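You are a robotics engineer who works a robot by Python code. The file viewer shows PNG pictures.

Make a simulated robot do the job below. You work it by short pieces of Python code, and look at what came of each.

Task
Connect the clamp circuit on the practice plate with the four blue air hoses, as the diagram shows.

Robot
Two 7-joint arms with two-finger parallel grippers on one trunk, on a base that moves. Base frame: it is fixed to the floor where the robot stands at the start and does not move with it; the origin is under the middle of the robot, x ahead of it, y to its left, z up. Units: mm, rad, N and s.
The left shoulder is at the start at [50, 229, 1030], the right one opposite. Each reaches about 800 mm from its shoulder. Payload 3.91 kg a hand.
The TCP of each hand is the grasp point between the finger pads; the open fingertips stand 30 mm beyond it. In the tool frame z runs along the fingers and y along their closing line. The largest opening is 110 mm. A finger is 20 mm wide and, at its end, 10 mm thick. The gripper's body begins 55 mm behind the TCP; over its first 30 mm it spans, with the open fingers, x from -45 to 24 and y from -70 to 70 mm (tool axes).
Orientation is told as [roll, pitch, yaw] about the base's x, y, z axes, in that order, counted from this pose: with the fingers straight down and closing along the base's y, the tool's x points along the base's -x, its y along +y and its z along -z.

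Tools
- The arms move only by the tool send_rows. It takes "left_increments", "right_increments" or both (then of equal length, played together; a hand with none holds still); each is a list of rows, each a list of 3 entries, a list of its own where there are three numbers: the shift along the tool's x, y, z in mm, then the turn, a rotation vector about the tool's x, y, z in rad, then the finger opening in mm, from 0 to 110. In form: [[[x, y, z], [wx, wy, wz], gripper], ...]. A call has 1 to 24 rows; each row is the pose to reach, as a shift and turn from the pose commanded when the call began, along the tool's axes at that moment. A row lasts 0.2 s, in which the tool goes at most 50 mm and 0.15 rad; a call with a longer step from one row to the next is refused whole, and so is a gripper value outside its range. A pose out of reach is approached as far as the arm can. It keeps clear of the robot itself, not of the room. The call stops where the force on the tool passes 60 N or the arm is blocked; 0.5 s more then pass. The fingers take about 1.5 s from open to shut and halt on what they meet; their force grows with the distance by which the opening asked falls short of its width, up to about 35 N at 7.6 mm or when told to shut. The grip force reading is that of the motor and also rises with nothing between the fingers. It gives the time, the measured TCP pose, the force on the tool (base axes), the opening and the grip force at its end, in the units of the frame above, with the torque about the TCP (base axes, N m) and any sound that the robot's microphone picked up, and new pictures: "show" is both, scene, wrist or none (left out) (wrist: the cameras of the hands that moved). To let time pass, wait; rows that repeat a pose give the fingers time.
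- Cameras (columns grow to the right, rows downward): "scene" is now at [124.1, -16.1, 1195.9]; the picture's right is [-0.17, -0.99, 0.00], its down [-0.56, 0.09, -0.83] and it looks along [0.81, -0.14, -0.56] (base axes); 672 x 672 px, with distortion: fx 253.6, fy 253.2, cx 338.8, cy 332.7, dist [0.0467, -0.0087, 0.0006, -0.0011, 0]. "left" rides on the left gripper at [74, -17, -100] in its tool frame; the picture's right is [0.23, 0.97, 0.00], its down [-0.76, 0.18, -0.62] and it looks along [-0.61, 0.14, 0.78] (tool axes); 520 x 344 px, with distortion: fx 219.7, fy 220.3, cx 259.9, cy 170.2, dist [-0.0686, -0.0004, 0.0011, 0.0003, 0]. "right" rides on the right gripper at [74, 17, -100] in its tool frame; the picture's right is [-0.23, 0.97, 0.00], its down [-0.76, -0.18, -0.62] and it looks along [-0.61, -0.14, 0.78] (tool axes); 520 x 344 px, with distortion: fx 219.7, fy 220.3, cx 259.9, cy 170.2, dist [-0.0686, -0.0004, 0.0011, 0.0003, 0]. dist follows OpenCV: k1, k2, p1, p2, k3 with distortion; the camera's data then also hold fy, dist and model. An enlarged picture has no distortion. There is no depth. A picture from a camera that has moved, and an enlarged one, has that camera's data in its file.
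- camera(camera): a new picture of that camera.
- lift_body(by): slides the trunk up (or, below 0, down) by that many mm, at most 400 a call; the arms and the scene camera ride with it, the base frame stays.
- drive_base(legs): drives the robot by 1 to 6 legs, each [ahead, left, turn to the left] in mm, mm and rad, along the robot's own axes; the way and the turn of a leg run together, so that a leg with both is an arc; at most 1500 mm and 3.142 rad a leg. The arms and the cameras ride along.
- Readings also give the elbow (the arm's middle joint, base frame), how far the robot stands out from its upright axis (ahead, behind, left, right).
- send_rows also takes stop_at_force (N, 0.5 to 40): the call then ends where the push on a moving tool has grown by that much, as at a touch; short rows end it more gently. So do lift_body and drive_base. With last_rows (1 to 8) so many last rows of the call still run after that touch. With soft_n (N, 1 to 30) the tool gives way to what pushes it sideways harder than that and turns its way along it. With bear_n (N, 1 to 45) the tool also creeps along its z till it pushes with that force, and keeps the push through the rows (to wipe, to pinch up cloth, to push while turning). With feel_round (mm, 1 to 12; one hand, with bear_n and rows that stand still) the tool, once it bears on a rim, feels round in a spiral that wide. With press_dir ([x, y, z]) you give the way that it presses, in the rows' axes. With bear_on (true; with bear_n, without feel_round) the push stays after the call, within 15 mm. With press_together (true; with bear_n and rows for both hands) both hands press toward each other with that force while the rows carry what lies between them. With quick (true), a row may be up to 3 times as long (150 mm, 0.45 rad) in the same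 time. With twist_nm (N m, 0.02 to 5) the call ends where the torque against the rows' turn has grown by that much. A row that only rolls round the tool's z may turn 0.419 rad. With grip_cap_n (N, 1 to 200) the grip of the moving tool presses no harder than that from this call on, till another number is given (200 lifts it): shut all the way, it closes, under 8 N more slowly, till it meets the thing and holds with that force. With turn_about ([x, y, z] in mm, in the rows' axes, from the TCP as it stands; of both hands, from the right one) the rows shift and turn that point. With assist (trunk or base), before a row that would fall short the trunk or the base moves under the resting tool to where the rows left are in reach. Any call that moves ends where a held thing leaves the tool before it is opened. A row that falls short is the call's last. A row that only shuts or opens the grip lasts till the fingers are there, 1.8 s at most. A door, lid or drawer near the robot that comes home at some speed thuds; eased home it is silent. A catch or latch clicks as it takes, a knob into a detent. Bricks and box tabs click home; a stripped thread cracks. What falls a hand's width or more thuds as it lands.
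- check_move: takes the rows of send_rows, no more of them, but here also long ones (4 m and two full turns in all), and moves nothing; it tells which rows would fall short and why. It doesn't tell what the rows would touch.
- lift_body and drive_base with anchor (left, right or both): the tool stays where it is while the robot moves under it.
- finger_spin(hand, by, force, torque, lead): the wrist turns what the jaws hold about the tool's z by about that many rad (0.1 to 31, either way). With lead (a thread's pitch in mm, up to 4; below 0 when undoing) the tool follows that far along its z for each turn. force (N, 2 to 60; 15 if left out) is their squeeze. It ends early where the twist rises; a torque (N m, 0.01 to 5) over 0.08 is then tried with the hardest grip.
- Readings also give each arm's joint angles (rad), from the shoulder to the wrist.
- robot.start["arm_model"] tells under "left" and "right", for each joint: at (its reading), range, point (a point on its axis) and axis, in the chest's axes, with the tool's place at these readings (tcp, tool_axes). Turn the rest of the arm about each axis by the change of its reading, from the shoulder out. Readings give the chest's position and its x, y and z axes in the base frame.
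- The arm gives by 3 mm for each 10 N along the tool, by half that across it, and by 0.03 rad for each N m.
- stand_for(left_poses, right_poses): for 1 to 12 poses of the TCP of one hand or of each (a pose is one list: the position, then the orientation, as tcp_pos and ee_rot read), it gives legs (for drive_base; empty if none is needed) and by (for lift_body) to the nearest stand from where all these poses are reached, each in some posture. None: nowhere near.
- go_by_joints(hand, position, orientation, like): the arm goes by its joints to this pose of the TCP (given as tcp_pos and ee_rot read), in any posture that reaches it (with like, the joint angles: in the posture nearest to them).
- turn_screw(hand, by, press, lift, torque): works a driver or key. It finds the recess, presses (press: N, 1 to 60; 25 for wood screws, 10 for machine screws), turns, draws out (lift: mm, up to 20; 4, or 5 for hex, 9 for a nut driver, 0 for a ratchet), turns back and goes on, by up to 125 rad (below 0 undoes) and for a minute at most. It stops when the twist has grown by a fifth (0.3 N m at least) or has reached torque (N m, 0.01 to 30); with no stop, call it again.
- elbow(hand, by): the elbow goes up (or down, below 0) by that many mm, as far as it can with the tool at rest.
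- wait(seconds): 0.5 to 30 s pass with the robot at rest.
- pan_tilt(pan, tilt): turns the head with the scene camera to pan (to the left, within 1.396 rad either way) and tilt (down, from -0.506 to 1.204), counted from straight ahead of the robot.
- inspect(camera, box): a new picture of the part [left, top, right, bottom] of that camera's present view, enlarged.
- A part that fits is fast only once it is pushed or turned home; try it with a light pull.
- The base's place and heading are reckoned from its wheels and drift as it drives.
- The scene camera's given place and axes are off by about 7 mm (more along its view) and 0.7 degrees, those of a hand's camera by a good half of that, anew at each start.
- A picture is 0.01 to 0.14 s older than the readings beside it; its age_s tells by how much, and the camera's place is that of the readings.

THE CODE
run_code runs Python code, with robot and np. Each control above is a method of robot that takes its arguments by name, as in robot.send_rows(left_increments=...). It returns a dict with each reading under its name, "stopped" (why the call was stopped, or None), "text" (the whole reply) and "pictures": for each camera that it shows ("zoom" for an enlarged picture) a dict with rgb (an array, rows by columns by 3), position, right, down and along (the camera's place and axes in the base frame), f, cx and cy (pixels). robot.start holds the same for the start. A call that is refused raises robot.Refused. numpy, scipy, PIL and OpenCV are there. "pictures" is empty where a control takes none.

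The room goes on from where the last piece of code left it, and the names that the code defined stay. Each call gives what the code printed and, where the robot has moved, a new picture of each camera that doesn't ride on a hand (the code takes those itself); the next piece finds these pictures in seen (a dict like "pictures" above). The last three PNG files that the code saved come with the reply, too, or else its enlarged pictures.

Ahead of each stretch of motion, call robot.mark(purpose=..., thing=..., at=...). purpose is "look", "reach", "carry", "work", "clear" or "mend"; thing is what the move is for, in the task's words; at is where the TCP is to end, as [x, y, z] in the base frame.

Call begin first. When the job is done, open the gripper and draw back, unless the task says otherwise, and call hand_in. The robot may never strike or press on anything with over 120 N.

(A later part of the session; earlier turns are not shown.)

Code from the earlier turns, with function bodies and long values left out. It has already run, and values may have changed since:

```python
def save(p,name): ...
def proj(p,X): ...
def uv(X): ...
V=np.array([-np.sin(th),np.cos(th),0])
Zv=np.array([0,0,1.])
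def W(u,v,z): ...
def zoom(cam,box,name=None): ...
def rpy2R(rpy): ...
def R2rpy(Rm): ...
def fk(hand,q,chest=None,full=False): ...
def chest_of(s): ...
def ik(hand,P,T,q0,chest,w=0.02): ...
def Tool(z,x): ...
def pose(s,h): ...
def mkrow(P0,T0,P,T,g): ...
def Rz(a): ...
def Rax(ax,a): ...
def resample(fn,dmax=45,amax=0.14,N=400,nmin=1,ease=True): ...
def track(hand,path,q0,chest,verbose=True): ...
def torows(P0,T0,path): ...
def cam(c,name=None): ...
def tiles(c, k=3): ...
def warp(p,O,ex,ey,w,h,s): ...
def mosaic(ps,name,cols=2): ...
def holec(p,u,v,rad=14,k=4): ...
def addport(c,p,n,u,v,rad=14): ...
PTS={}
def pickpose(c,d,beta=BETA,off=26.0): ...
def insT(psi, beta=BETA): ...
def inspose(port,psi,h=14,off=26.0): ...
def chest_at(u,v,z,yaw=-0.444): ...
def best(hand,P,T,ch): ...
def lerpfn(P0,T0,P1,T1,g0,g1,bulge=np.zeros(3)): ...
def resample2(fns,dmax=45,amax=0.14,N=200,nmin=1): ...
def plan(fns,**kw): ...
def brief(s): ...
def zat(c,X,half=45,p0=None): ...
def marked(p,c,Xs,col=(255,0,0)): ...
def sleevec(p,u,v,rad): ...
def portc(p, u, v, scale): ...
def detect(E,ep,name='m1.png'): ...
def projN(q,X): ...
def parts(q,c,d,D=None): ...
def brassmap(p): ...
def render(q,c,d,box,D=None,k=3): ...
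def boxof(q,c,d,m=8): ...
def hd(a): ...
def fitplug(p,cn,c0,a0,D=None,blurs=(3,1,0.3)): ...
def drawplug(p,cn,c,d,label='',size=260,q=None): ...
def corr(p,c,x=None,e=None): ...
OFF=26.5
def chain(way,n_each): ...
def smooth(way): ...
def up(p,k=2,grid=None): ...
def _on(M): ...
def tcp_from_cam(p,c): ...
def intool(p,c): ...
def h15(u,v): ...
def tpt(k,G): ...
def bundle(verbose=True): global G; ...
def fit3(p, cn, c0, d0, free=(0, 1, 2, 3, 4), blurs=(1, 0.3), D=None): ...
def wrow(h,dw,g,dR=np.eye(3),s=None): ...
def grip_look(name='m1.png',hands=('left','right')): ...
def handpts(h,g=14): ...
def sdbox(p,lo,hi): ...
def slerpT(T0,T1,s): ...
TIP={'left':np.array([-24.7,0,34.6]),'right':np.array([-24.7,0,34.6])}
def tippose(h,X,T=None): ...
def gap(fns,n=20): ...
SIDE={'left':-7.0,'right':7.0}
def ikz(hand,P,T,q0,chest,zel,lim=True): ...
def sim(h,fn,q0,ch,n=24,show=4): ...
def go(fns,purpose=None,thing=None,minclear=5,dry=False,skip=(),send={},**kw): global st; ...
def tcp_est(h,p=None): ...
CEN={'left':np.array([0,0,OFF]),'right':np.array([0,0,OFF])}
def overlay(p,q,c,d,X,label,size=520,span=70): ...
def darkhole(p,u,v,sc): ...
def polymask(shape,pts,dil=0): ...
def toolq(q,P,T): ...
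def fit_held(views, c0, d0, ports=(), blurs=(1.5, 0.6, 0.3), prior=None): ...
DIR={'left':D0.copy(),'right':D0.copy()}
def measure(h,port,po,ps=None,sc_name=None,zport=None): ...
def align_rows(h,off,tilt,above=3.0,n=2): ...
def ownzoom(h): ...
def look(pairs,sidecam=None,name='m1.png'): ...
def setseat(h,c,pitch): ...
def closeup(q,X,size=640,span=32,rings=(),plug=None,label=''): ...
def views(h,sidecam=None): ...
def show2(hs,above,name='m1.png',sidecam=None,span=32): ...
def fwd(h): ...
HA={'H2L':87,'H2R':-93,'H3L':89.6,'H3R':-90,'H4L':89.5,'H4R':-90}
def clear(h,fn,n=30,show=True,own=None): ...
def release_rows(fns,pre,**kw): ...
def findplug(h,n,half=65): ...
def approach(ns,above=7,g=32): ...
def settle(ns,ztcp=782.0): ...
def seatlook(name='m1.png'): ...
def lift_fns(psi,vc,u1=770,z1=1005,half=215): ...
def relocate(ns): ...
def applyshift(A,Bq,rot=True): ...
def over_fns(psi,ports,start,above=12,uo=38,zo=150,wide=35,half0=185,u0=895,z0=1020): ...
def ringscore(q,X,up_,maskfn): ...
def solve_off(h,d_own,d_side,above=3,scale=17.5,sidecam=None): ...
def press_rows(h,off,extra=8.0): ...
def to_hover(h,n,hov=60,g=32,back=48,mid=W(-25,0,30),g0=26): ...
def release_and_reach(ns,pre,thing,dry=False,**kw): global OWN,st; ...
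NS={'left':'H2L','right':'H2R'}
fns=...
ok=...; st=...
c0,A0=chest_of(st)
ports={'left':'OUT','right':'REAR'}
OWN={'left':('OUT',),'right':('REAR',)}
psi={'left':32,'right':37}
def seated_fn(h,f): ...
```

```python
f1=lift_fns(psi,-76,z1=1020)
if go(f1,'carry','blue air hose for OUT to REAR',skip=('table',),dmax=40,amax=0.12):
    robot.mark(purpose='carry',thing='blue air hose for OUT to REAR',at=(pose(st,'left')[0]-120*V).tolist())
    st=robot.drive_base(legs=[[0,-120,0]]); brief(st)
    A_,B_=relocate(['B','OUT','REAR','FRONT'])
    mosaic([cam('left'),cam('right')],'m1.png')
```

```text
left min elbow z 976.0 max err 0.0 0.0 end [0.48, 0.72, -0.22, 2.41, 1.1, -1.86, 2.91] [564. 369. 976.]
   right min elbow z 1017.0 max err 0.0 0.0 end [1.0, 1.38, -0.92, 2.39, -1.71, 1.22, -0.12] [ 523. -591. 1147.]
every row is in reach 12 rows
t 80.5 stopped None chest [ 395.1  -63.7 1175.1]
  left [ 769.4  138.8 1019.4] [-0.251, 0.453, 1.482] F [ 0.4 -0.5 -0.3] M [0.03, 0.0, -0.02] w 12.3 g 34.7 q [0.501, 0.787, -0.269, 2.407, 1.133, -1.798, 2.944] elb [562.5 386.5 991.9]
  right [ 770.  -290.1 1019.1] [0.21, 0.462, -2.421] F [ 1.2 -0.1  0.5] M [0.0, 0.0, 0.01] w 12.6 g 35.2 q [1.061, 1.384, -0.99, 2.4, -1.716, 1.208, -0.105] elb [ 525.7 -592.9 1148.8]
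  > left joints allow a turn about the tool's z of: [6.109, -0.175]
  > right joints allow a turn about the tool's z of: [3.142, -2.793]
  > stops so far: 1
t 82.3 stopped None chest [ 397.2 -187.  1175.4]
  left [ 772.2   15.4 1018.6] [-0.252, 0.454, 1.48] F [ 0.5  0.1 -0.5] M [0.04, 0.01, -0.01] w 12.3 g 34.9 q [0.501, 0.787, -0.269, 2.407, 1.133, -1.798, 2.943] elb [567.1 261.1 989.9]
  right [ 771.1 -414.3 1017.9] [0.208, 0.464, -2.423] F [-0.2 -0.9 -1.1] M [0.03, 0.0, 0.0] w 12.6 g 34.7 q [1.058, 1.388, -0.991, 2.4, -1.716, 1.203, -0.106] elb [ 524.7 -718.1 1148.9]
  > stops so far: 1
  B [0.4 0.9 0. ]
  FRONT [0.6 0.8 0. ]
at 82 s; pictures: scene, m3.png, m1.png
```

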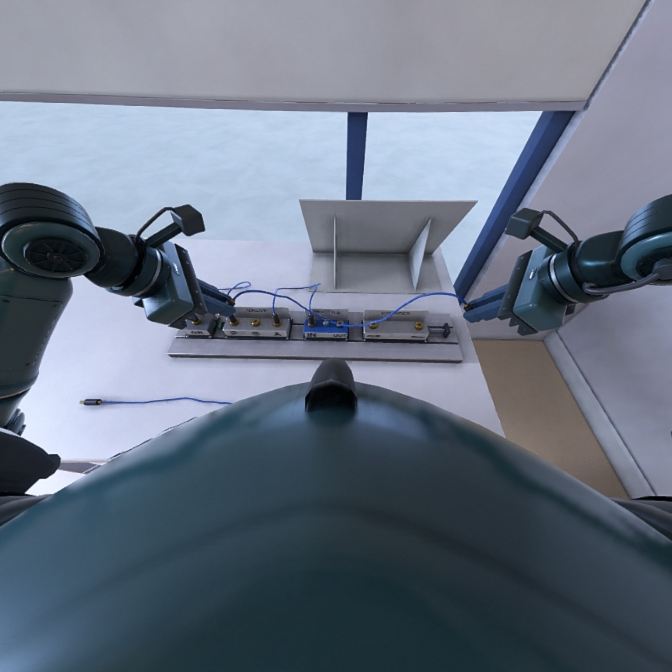

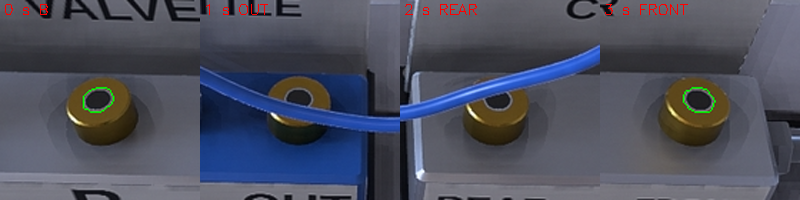

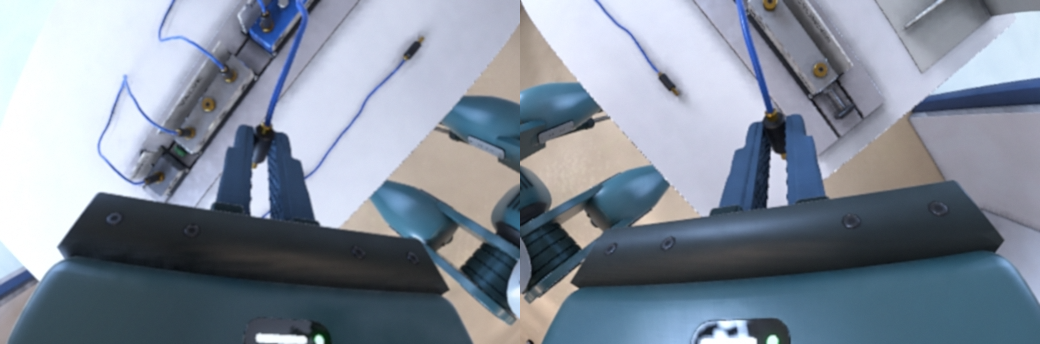

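```python
applyshift(A_,B_,rot=False)
f2=over_fns(psi,ports,{h:pose(st,h) for h in ports},uo=28,zo=155,z0=1040,wide=28)
if go(f2,'carry','blue air hose for OUT to REAR',dmax=30,amax=0.1):
    save(zat('scene',(PTS['OUT']+PTS['REAR'])/2+40*Zv,half=80),'z1.png')
    M=look(list(ports.items()))
```

```text
shift [0.5 0.9 0. ] 0.0
   left min elbow z 866.0 max err 0.0 0.0 end [-0.01, 0.09, -0.45, 1.86, 0.25, -0.56, 2.96] [457.  63. 866.]
   right min elbow z 930.0 max err 0.0 0.0 end [0.16, 0.67, -0.69, 1.92, -2.86, 0.35, 0.35] [ 508. -597.  930.]
every row is in reach 16 rows
t 86.0 stopped None chest [ 396.7 -185.1 1176.9]
  left [ 874.5 -161.5  860. ] [0.005, 1.258, 2.132] F [-0.1  0.   0.9] M [0.04, -0.03, 0.03] w 12.3 g 34.9 q [-0.052, 0.016, -0.387, 1.873, 0.321, -0.592, 2.81] elb [447.4  42.2 866.2]
  right [ 877.9 -286.7  857.3] [-0.001, 1.256, -2.951] F [ 0.9 -0.7 -0.7] M [-0.03, 0.0, 0.03] w 12.6 g 34.8 q [0.112, 0.618, -0.62, 1.916, -2.759, 0.367, 0.192] elb [ 498.7 -580.   921.2]
  > left joints allow a turn about the tool's z of: [6.283, 0.0]
  > right joints allow a turn about the tool's z of: [2.443, -3.316]
  > stops so far: 1
  side shift [ 0.  -0.  -0.4]
left OUT centre [-0.19 -0.41 26.27] pitch 17.5 port-tip [ -3.12  -7.62 -13.72] axis [ -0.47   0.14 -57.3 ] port world [ 892.77 -181.31  812.75]
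  side shift [-0.   0.  -0.8]
right REAR centre [ 1.31  0.06 25.5 ] pitch 17.8 port-tip [ -4.73   3.41 -12.8 ] axis [ -0.27  -0.09 -57.3 ] port world [ 892.64 -268.13  812.5 ]
at 87 s; pictures: scene, z1.png, m1.png
```

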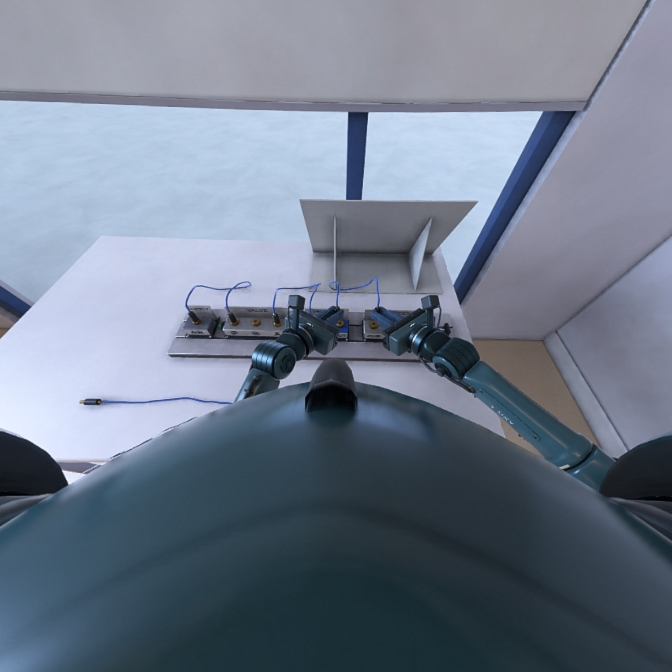

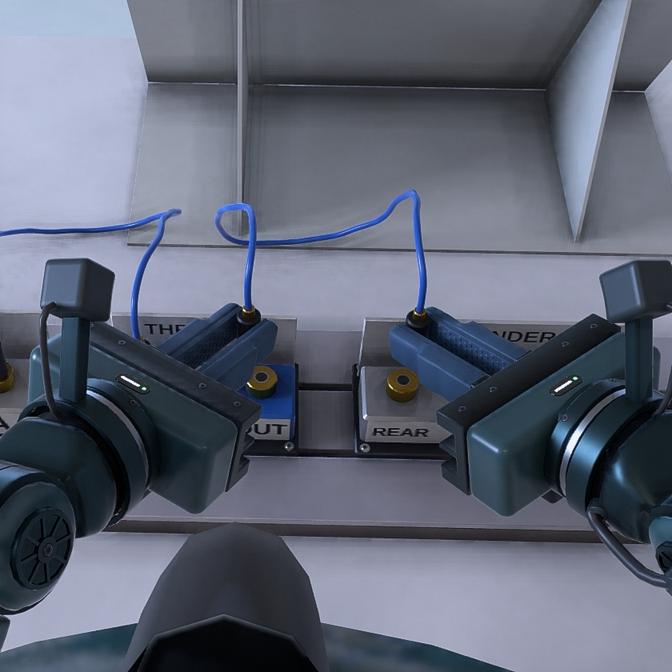

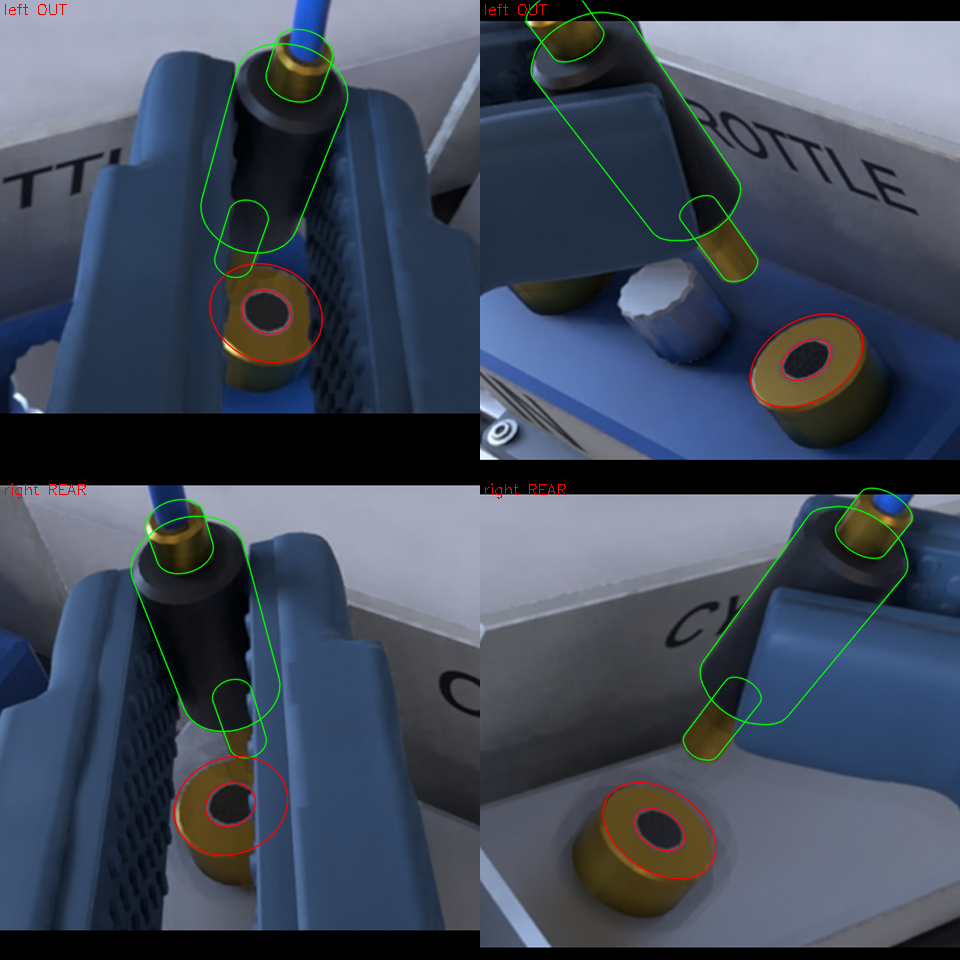

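```python
robot.mark(purpose='carry',thing='hose plugs over OUT and REAR',at=(pose(st,'left')[0]+M['left'][0]+3.5*Zv).tolist())
st=robot.send_rows(**{h+'_increments':align_rows(h,*M[h][:2],above=3.5,n=2) for h in M}); brief(st)
show2(('left','right'),(3,3))
```

```text
t 87.8 stopped None chest [ 396.8 -185.1 1177. ]
  left [ 873.7 -169.6  847.9] [-0.008, 1.265, 2.121] F [ 0.4  0.5 -0.7] M [-0.03, 0.0, 0.01] w 12.3 g 34.8 q [-0.049, 0.04, -0.431, 1.836, 0.278, -0.529, 2.869] elb [447.1  49.5 867.6]
  right [ 873.2 -285.   849.4] [0.013, 1.264, -2.938] F [-0.2  0.4  0.2] M [0.0, 0.01, -0.01] w 12.6 g 34.9 q [0.073, 0.592, -0.597, 1.904, -2.744, 0.344, 0.129] elb [ 488.6 -575.2  917.3]
  > left joints allow a turn about the tool's z of: [6.283, 0.0]
  > right joints allow a turn about the tool's z of: [2.269, -3.316]
  > stops so far: 1
at 88 s; pictures: scene, m1.png
```

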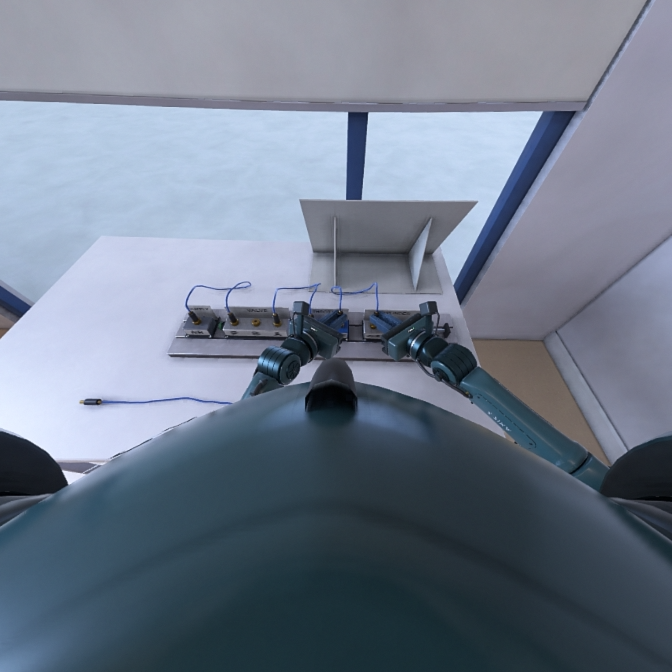

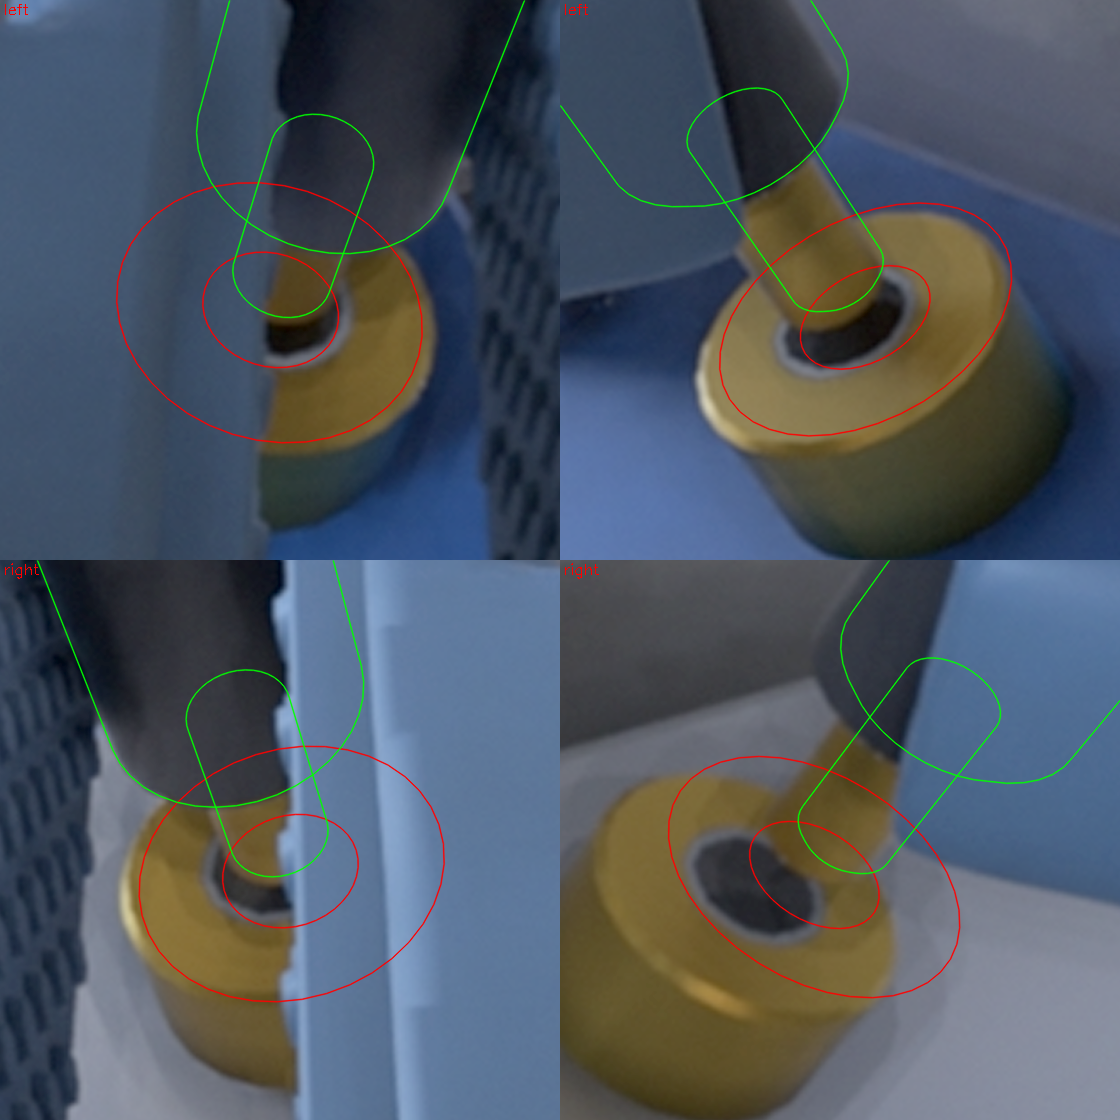

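```python
offL=solve_off('left',(10,-6),(-14,-12)); offR=solve_off('right',(-18,-9),(-32,2))
robot.mark(purpose='work',thing='press hose plugs into ports OUT and REAR',at=(pose(st,'left')[0]-14.3*Zv).tolist())
z0={h:st[h+'_tcp_pos'][2] for h in ports}
st=robot.send_rows(left_increments=press_rows('left',offL,11.5),right_increments=press_rows('right',offR,10.5),stop_at_force=24); brief(st)
print({h:round(z0[h]-st[h+'_tcp_pos'][2],1) for h in z0})
show2(('left','right'),(-12,-12),span=40)
```

```text
left port-tip [-0.4 -0.1 -1.7] resid px [-0.5 -1.5 -0.6  1.5]
right port-tip [ 0.6  1.6 -3.5] resid px [ 1.3 -3.2  1.1  3.2]
t 89.9 stopped None chest [ 395.1 -185.8 1176.7]
  left [ 870.7 -169.4  834.8] [-0.025, 1.288, 2.107] F [-0.8  2.3 13.2] M [-0.19, -0.14, 0.03] w 12.3 g 35.0 q [-0.059, 0.042, -0.431, 1.777, 0.319, -0.442, 2.819] elb [447.2  49.4 865.6]
  right [ 873.3 -284.3  831.7] [0.026, 1.288, -2.926] F [-2.2  0.8 14.9] M [0.1, -0.2, 0.03] w 12.6 g 35.2 q [0.007, 0.492, -0.51, 1.833, -2.512, 0.3, -0.213] elb [ 471.3 -556.2  898.2]
  > left joints allow a turn about the tool's z of: [6.283, 0.0]
  > right joints allow a turn about the tool's z of: [1.92, -3.142]
  > heard: snap, snap
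  > stops so far: 1
{'left': 13.1, 'right': 17.7}
at 90 s; pictures: scene, m1.png
```

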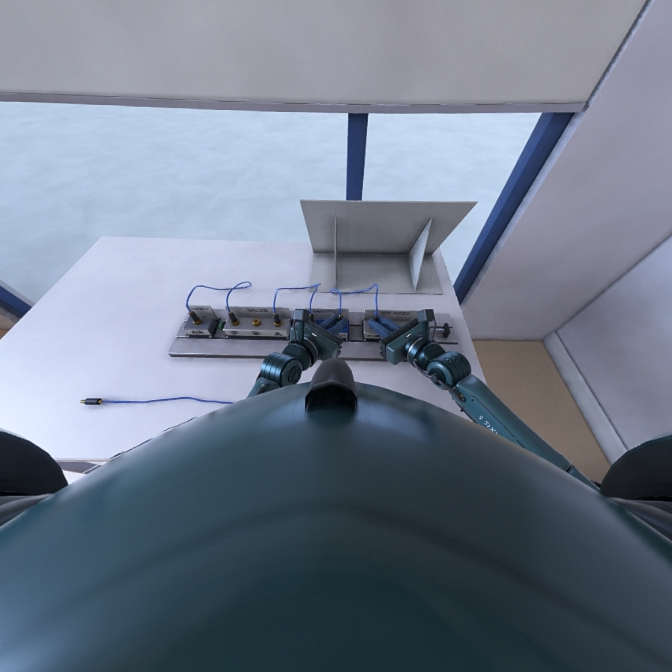

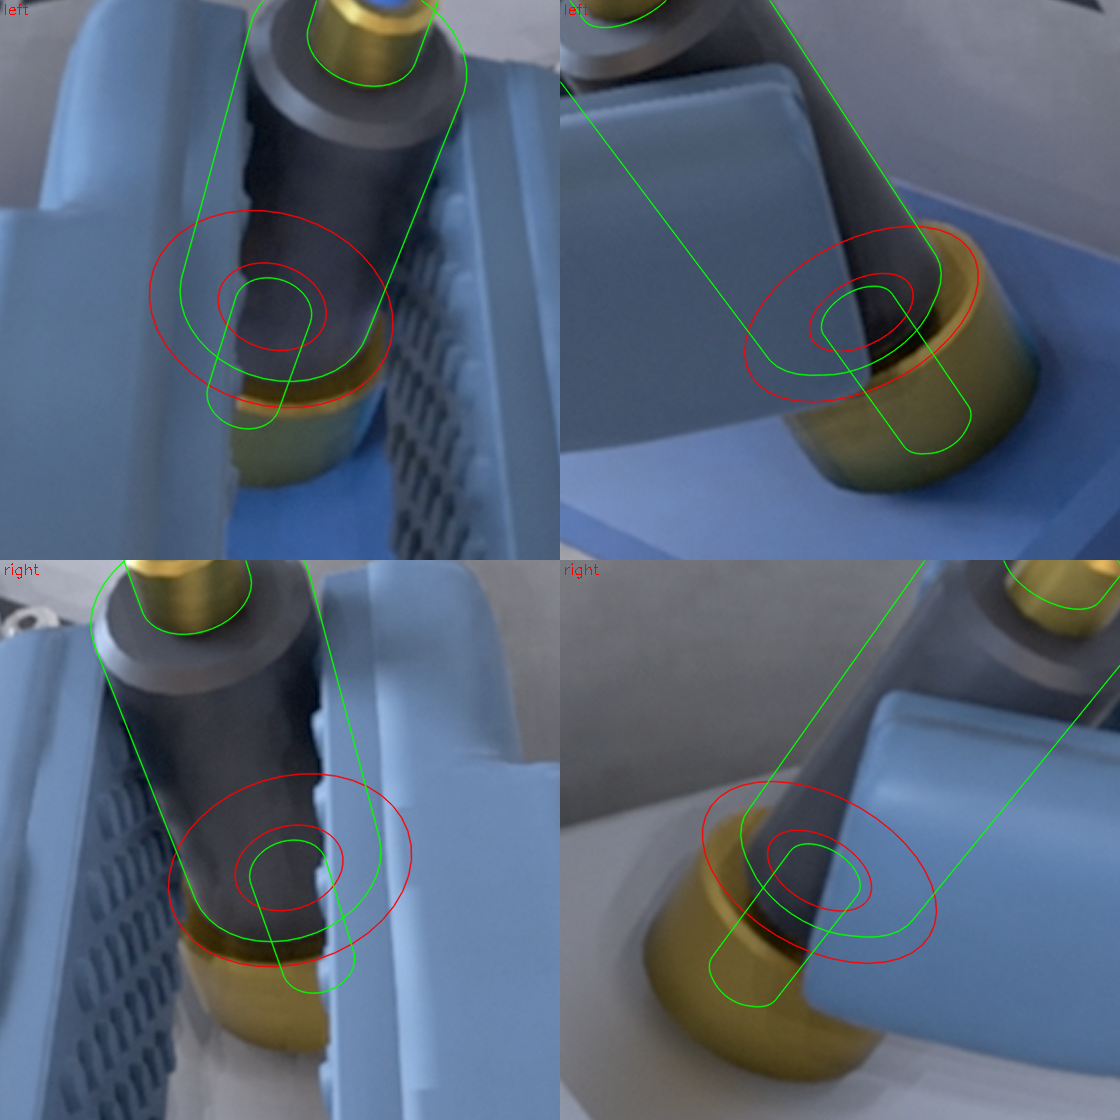

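```python
robot.mark(purpose='work',thing='light pull on the plugs in OUT and REAR',at=(pose(st,'left')[0]+1*Zv).tolist())
fl,fr=fwd('left'),fwd('right')
st=robot.send_rows(left_increments=[wrow('left',d*Zv+1*fl,0) for d in (6,11,14)],right_increments=[wrow('right',d*Zv+1*fr,0) for d in (6,11,14)]); brief(st)
show2(('left','right'),(-12,-12),span=40)
```

```text
t 90.8 stopped None chest [ 397.9 -186.3 1175.8]
  left [ 872.6 -169.8  833.9] [-0.009, 1.253, 2.116] F [-0.6  1.3 -5.2] M [0.15, 0.09, 0.02] w 12.3 g 35.2 q [-0.059, 0.024, -0.419, 1.801, 0.302, -0.508, 2.82] elb [443.1  42.  865.6]
  right [ 873.5 -283.4  832.9] [0.013, 1.257, -2.939] F [ 0.9  1.2 -5.2] M [-0.03, 0.04, -0.04] w 12.6 g 35.5 q [0.002, 0.478, -0.487, 1.859, -2.532, 0.368, -0.202] elb [ 470.5 -546.6  897.2]
  > left joints allow a turn about the tool's z of: [6.283, 0.0]
  > right joints allow a turn about the tool's z of: [1.745, -3.142]
  > stops so far: 1
at 91 s; pictures: scene, m1.png
```

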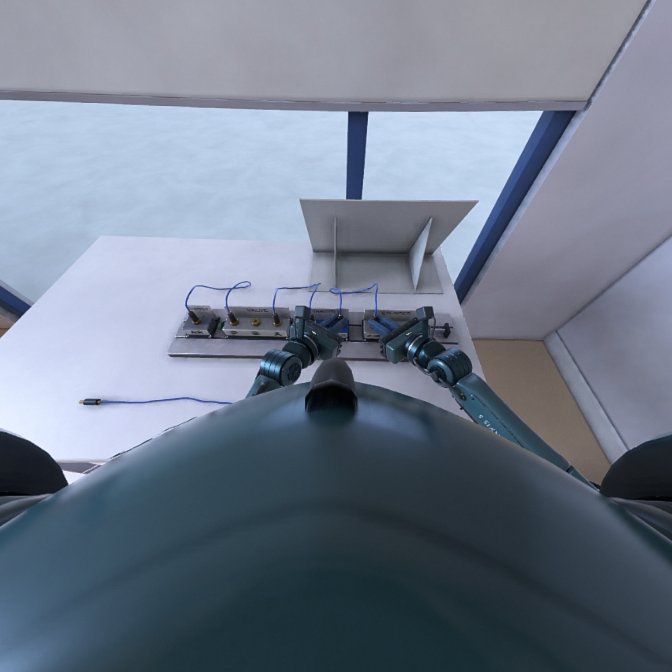

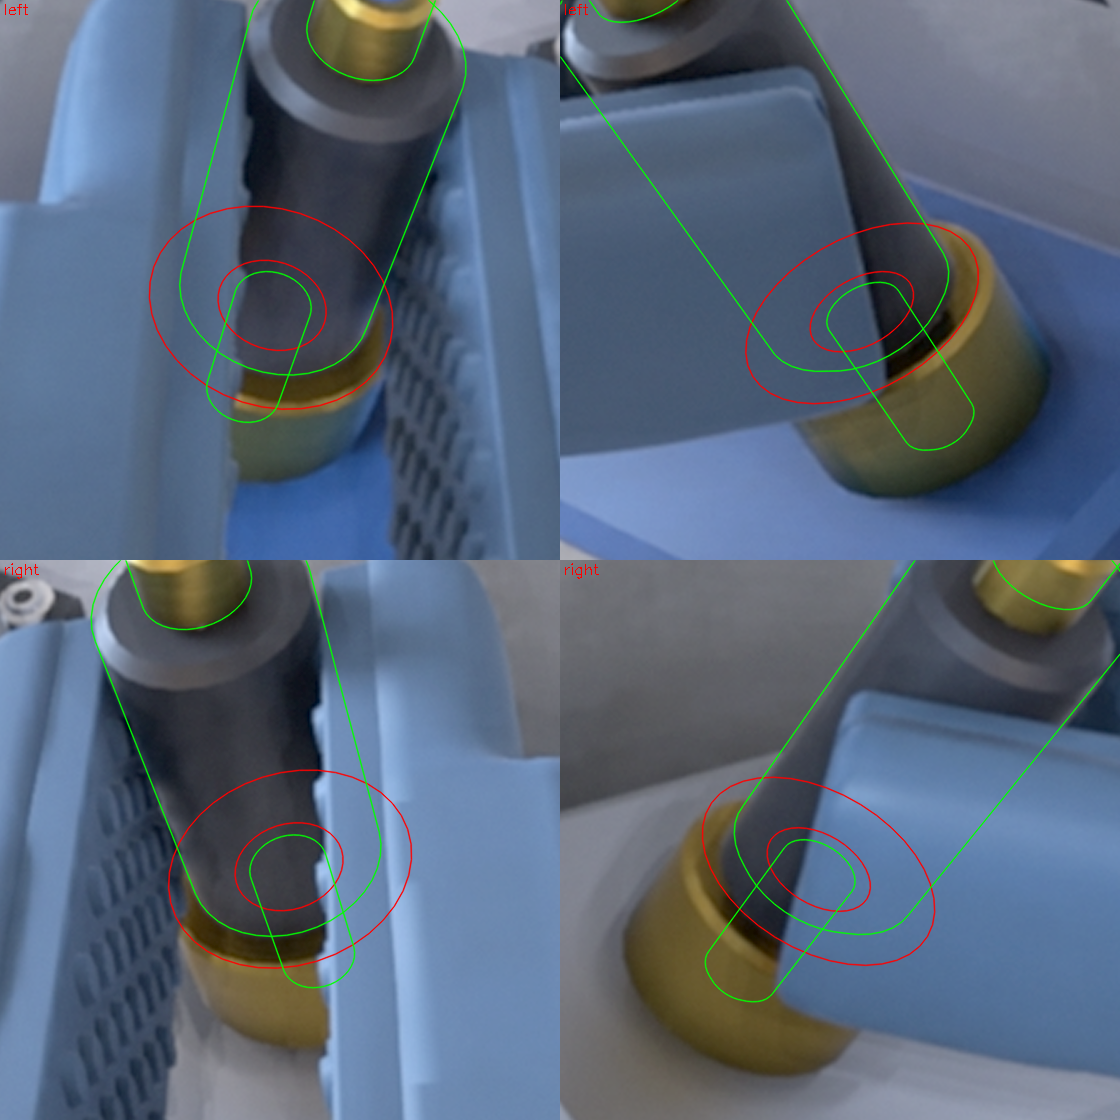

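```python
PLUGGED=['AIR','P','A','IN','OUT','REAR']
NS={'left':'H3L','right':'H3R'}
def to_hover(h,n,hov=60,g=32,back=52,g0=26):
    P0,T0=pose(st,h); P,T=pickpose(PTS[n],hd(np.radians(HA[n])),off=OFF); Ph=P-hov*T[:,2]; P1=P0-back*T0[:,2]
    mid=W(-20,0,30) if h=='left' else W(-5,-8,25)
    return smooth([(P0,T0,g0),(P1,T0,g0+2),(P1*0.45+Ph*0.55+mid,slerpT(T0,T,0.55 if h=='left' else 0.4),g),(Ph,T,g)])
if release_and_reach(NS,{'left':2.8,'right':2.8},'last blue air hose, both plugs'):
    mosaic([cam('left'),cam('right')],'m1.png'); save(zat('scene',PTS['IN']+30*Zv,half=130),'z1.png')
    fns,ok=approach(NS,above=8)
```

```text
left {'plate': (39.4, 0.0), 'blocks': (11.0, 0.0), 'signs': (10.4, 0.0), 'IN': (23.7, 0.0), 'knob': (3.7, 0.0)}
   left min elbow z 865.0 max err 0.0 0.0 end [-0.64, 1.41, 0.22, 1.93, 0.98, -1.34, 1.97] [ 428.  350. 1127.]
   left min elbow z 1083.0 max err 0.0 0.0 end [-0.35, 1.28, -0.11, 1.76, 0.86, -1.27, 1.89] [ 427.  339. 1083.]
right {'plate': (38.1, 0.0), 'blocks': (6.2, 0.0), 'signs': (9.4, 0.0), 'FRONT': (20.5, 0.0)}
   right min elbow z 901.0 max err 0.0 0.0 end [0.94, 0.2, -1.49, 1.87, -2.16, 2.01, 0.06] [ 701. -453.  995.]
   right min elbow z 981.0 max err 0.0 0.0 end [0.88, 0.26, -1.57, 1.81, -2.27, 1.87, -0.0] [ 687. -472.  981.]
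gap 39.92107932420456
every row is in reach 20 True
t 95.6 stopped None chest [ 397.4 -185.6 1177.6]
  left [697.8 339.7 836.9] [-0.006, -0.305, 1.117] F [ 0.8 -0.4 -0.2] M [0.02, 0.03, -0.01] w 32.5 g 0.1 q [-0.538, 1.269, 0.208, 1.923, 0.901, -1.428, 1.895] elb [ 408.6  339.8 1088.2]
  right [ 700.8 -213.4  839.9] [0.002, -0.314, -2.023] F [ 0.3  1.2 -0.2] M [-0.02, 0.02, 0.02] w 31.7 g 0.1 q [0.932, 0.206, -1.489, 1.88, -2.171, 2.011, 0.052] elb [ 699.1 -453.   993.8]
  > left joints allow a turn about the tool's z of: [5.061, -4.014]
  > right joints allow a turn about the tool's z of: [2.793, -3.142]
  > stops so far: 1
H3L [699.8 364.2 757.3] 90.1 0.02 in tool [-0.3 -1.3 83. ]
H3R [ 702.  -238.8  757.3] -89.8 0.019 in tool [ 1.1  0.6 86.7]
at 96 s; pictures: scene, m1.png, z1.png, m2.png
```

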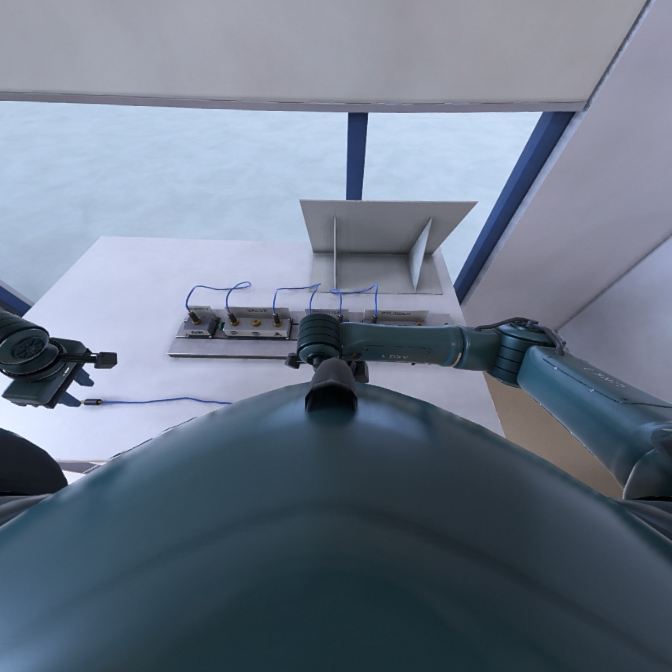

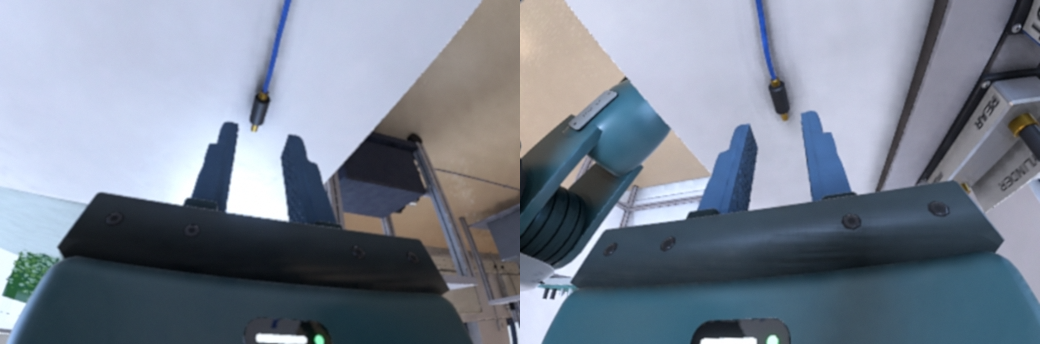

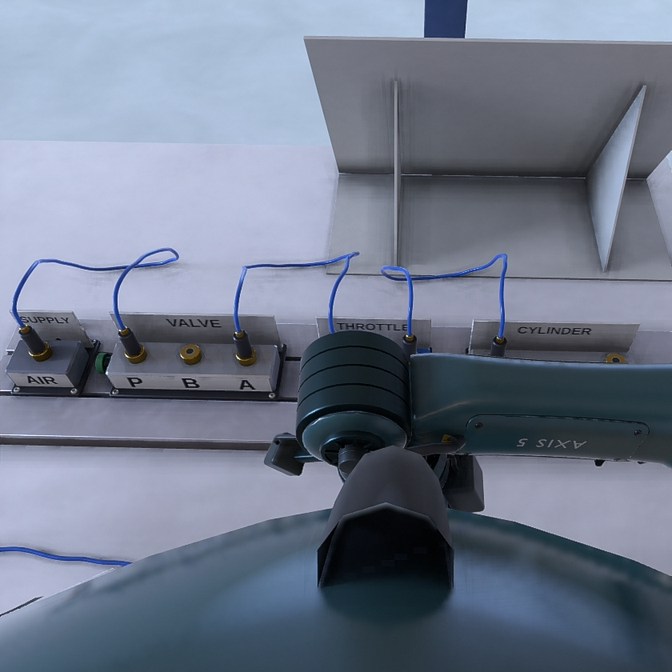

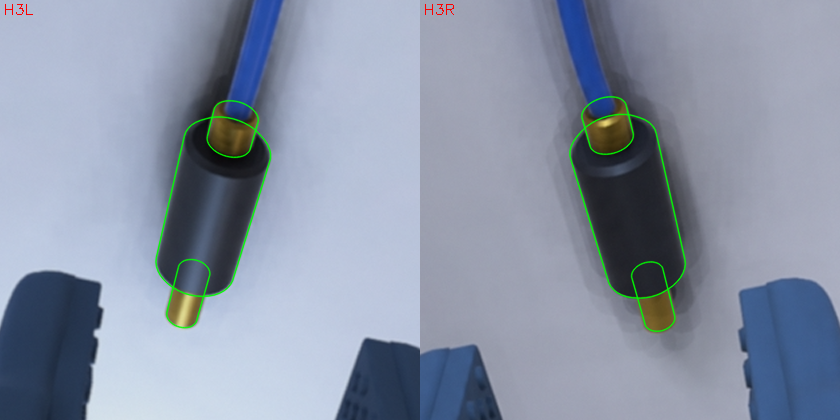

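```python
if ok and go(fns,'reach','last blue air hose, both plugs',minclear=3,dmax=22):
    a_,ok=settle(NS,782.0)
    if ok and all(np.linalg.norm(a_[k][-1][0])<14 for k in a_):
        st=robot.send_rows(**a_); brief(st); seatlook()
```

```text
left min elbow z 1070.0 max err 0.0 0.0 end [-0.38, 1.22, -0.01, 1.78, 0.83, -1.34, 1.85] [ 418.  334. 1070.]
   right min elbow z 984.0 max err 0.0 0.0 end [0.88, 0.26, -1.56, 1.82, -2.26, 1.88, -0.0] [ 687. -472.  984.]
every row is in reach 3 rows
t 96.6 stopped None chest [ 397.3 -185.7 1177.7]
  left [700.9 355.6 788.1] [-0.005, -0.314, 1.116] F [ 0.1  0.8 -0.1] M [0.0, -0.02, 0.01] w 32.5 g 0.0 q [-0.374, 1.22, -0.023, 1.78, 0.827, -1.328, 1.861] elb [ 420.   336.6 1072.7]
  right [ 700.5 -232.   791.5] [0.002, -0.314, -2.024] F [ 0.5  0.  -0.9] M [0.0, 0.0, -0.03] w 31.7 g 0.0 q [1.025, 0.257, -1.712, 1.833, -2.131, 1.772, 0.091] elb [ 711.3 -471.3 1015.2]
  > left joints allow a turn about the tool's z of: [5.061, -3.84]
  > right joints allow a turn about the tool's z of: [3.142, -3.142]
  > stops so far: 1
H3L [698.2 364.7 757.3] 90.2 0.044 in tool [ 2.1  1.6 32. ]
  shift [-1.4 -0.3 -6.4] [0.1 0.2 0.2]
H3R [ 701.2 -236.9  757.3] -89.8 0.018 in tool [ 3.1  0.4 34.7]
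  shift [ 0.4  0.4 -9.3] [0.  0.1 0.1]
t 97.9 stopped None chest [ 397.4 -185.6 1177.7]
  left [700.3 355.3 782.1] [0.005, -0.316, 1.113] F [0.4 0.1 0.6] M [0.03, -0.01, 0.0] w 12.5 g 34.9 q [-0.349, 1.204, -0.051, 1.766, 0.813, -1.332, 1.854] elb [ 420.1  328.7 1062.9]
  right [ 701.6 -229.9  781.9] [0.002, -0.314, -2.023] F [1.  0.7 0.5] M [-0.04, 0.01, 0.03] w 12.3 g 34.5 q [1.014, 0.251, -1.721, 1.806, -2.145, 1.752, 0.08] elb [ 711.2 -469.2 1012.6]
  > left joints allow a turn about the tool's z of: [5.061, -3.84]
  > right joints allow a turn about the tool's z of: [3.142, -3.142]
  > stops so far: 1
left seat [-0.48 -0.38 26.49] 17.7
right seat [-0.45  0.14 26.22] 17.6
at 98 s; pictures: scene, m1.png
```

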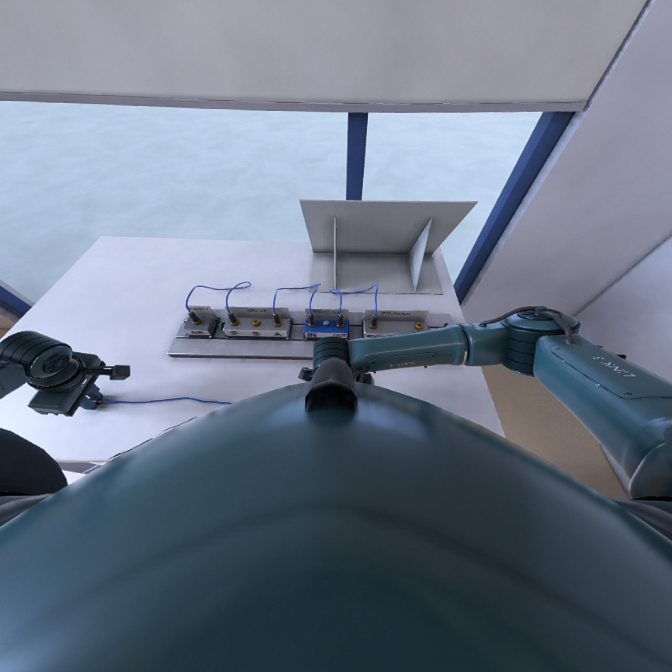

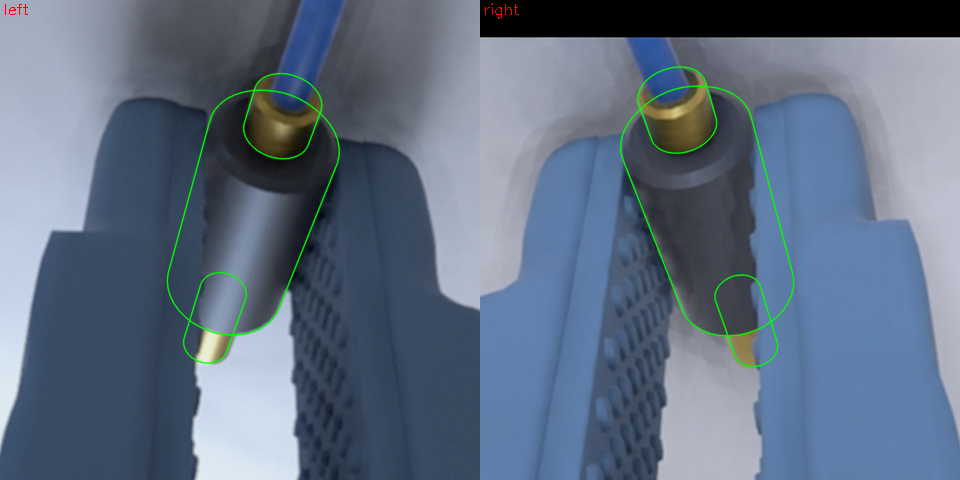

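```python
ports={'left':'B','right':'FRONT'}; OWN={'left':('B',),'right':('FRONT',)}; psi={'left':24,'right':42}
f3={}
for h,sg in (('left',-1),('right',1)):
    P0,T0=pose(st,h); Ti=insT(sg*np.radians(psi[h])); X=PTS[ports[h]]+SIDE[h]*Ti[:,1]; P1=W(790,-140-sg*235,1000)
    f3[h]=smooth([(P0,T0,0),(P0+W(2,sg*6,40),slerpT(T0,Ti,0.03),0),(P0+(P1-P0)*[0.45,0.45,0.62],slerpT(T0,Ti,0.22),0),(P1,slerpT(T0,Ti,0.5),0),
                  (*tippose(h,X+W(22,-sg*6,165),slerpT(T0,Ti,0.88)),0),(*tippose(h,X+W(4,0,70),Ti),0),(*tippose(h,X+W(0,0,12),Ti),0)])
    print(h,{k:v for k,v in clear(h,f3[h],n=60,show=False).items() if v[0]<35},{k:v for k,v in clear(h,seated_fn(h,f3[h]),n=4,show=False).items() if v[0]<35})
if go(f3,'carry','blue air hose for B to FRONT',skip=('table',),dmax=38,amax=0.125):
    save(zat('scene',(PTS['B']+PTS['FRONT'])/2+40*Zv,half=140),'z1.png'); mosaic([cam('left'),cam('right')],'m2.png')
```

```text
left {'table': (0.4, 0.0), 'signs': (18.3, 1.0), 'P': (12.1, 1.0)} {'blocks': (11.8, 1.0), 'signs': (11.8, 1.0), 'P': (11.5, 1.0), 'A': (24.8, 1.0)}
right {'table': (0.2, 0.0), 'signs': (14.2, 1.0)} {'blocks': (11.8, 1.0), 'signs': (8.5, 1.0)}
   left min elbow z 898.0 max err 0.0 0.0 end [-0.17, 0.47, -0.09, 1.93, 0.86, -0.47, 2.71] [415. 183. 901.]
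   right min elbow z 1022.0 max err 0.0 0.0 end [0.68, 1.17, -1.36, 1.81, -1.98, -0.19, -0.1] [ 545. -691. 1073.]
every row is in reach 22 rows
t 102.9 stopped None chest [ 397.8 -185.1 1175.7]
  left [875.9  49.8 862.5] [-0.004, 1.259, 2.275] F [-0.  -0.4  0.3] M [-0.02, 0.0, 0.02] w 12.5 g 34.7 q [-0.166, 0.215, 0.089, 1.951, 0.906, -0.682, 2.447] elb [410.4 111.6 874.2]
  right [ 881.1 -404.8  858.3] [-0.004, 1.252, -2.864] F [ 0.1  0.5 -0.4] M [0.0, -0.01, 0.01] w 12.4 g 35.4 q [0.728, 1.169, -1.417, 1.808, -1.948, -0.199, -0.113] elb [ 549.9 -691.2 1073.3]
  > left joints allow a turn about the tool's z of: [6.283, -0.698]
  > right joints allow a turn about the tool's z of: [3.142, -3.665]
  > stops so far: 1
at 103 s; pictures: scene, z1.png, m2.png
```

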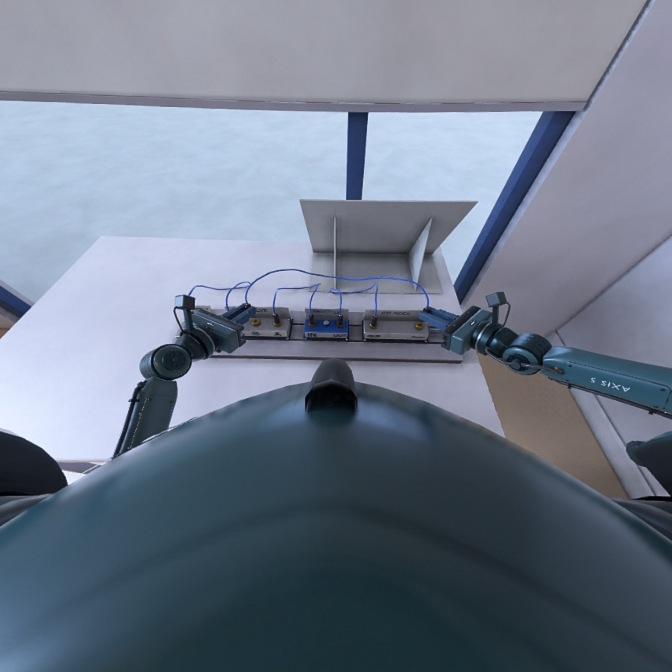

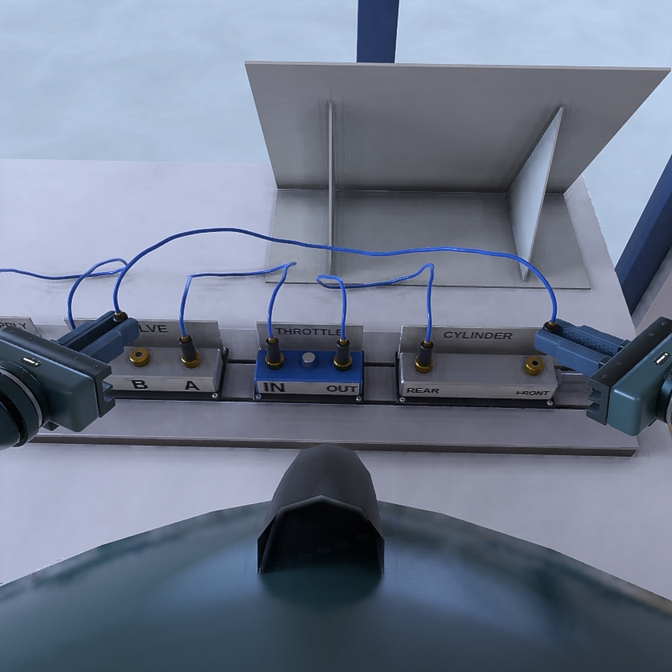

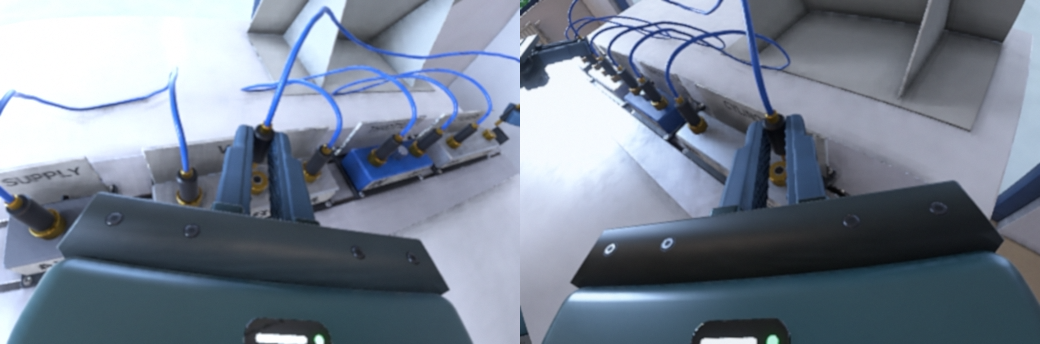

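```python
seat0={h:(CEN[h].copy(),DIR[h].copy()) for h in ports}
M=look(list(ports.items()))
```

```text
port not found in side view
left B centre [-2.18  0.03 26.27] pitch 14.3 port-tip [ -2.44  -5.53 -13.59] axis [ -3.31   1.48 -57.18] port world [894.11  35.28 812.98]
  side shift [-0.  -0.9 -1.9]
right FRONT centre [-0.58 -0.04 26.63] pitch 17.2 port-tip [ -6.93   4.17 -11.09] axis [ -0.83  -0.67 -57.29] port world [ 892.13 -384.3   812.03]
at 103 s; pictures: m1.png
```

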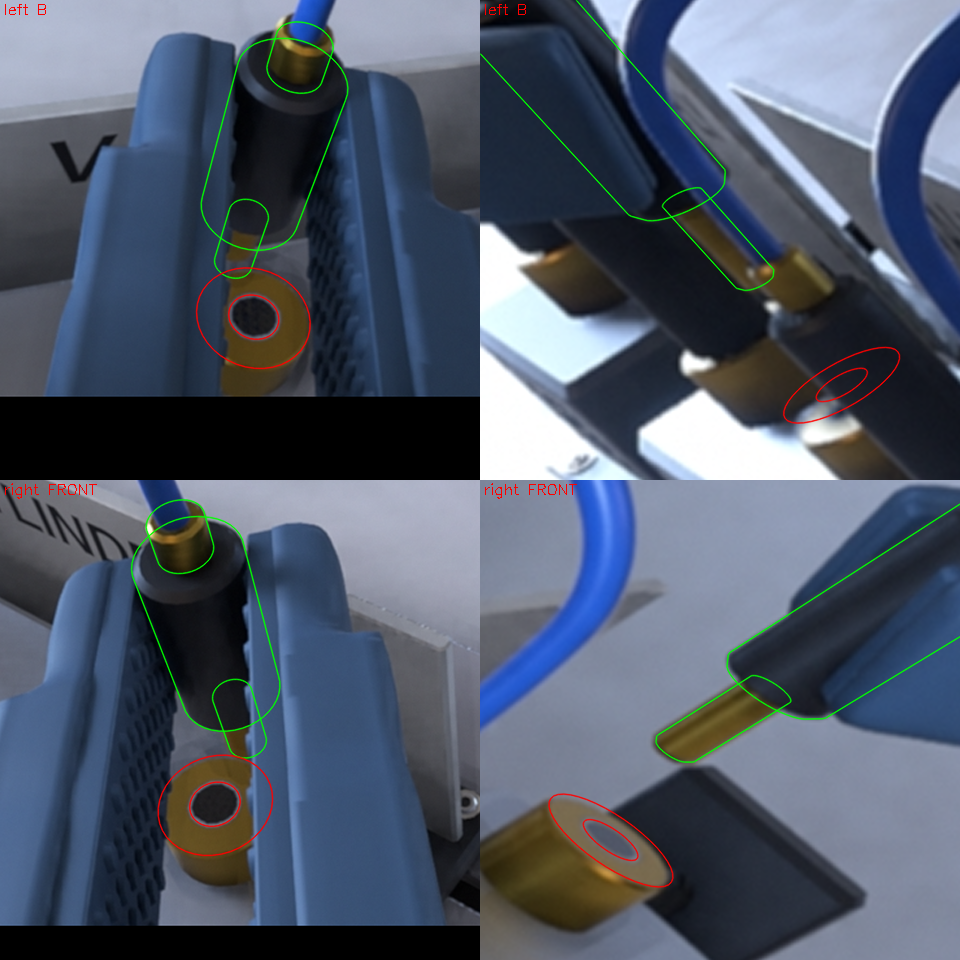

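```python
CEN['left'],DIR['left']=seat0['left'][0].copy(),seat0['left'][1].copy(); TIP['left']=CEN['left']+26*DIR['left']
qo,qs,P,T=views('left','scene')
mosaic([closeup(q,CEN['left']+12*DIR['left'],size=640,span=62,plug=(CEN['left'],DIR['left'])) for q in (qo,qs)],'m2.png')
M.update(look([('left','B')],'scene'))
```

```text
side shift [-0.4 -0.6 -0.9]
left B centre [-0.3  -0.4  26.43] pitch 17.4 port-tip [ -4.4   -5.21 -15.65] axis [ -0.42   0.23 -57.3 ] port world [894.3   35.13 812.61]
at 103 s; pictures: m2.png, m1.png
```

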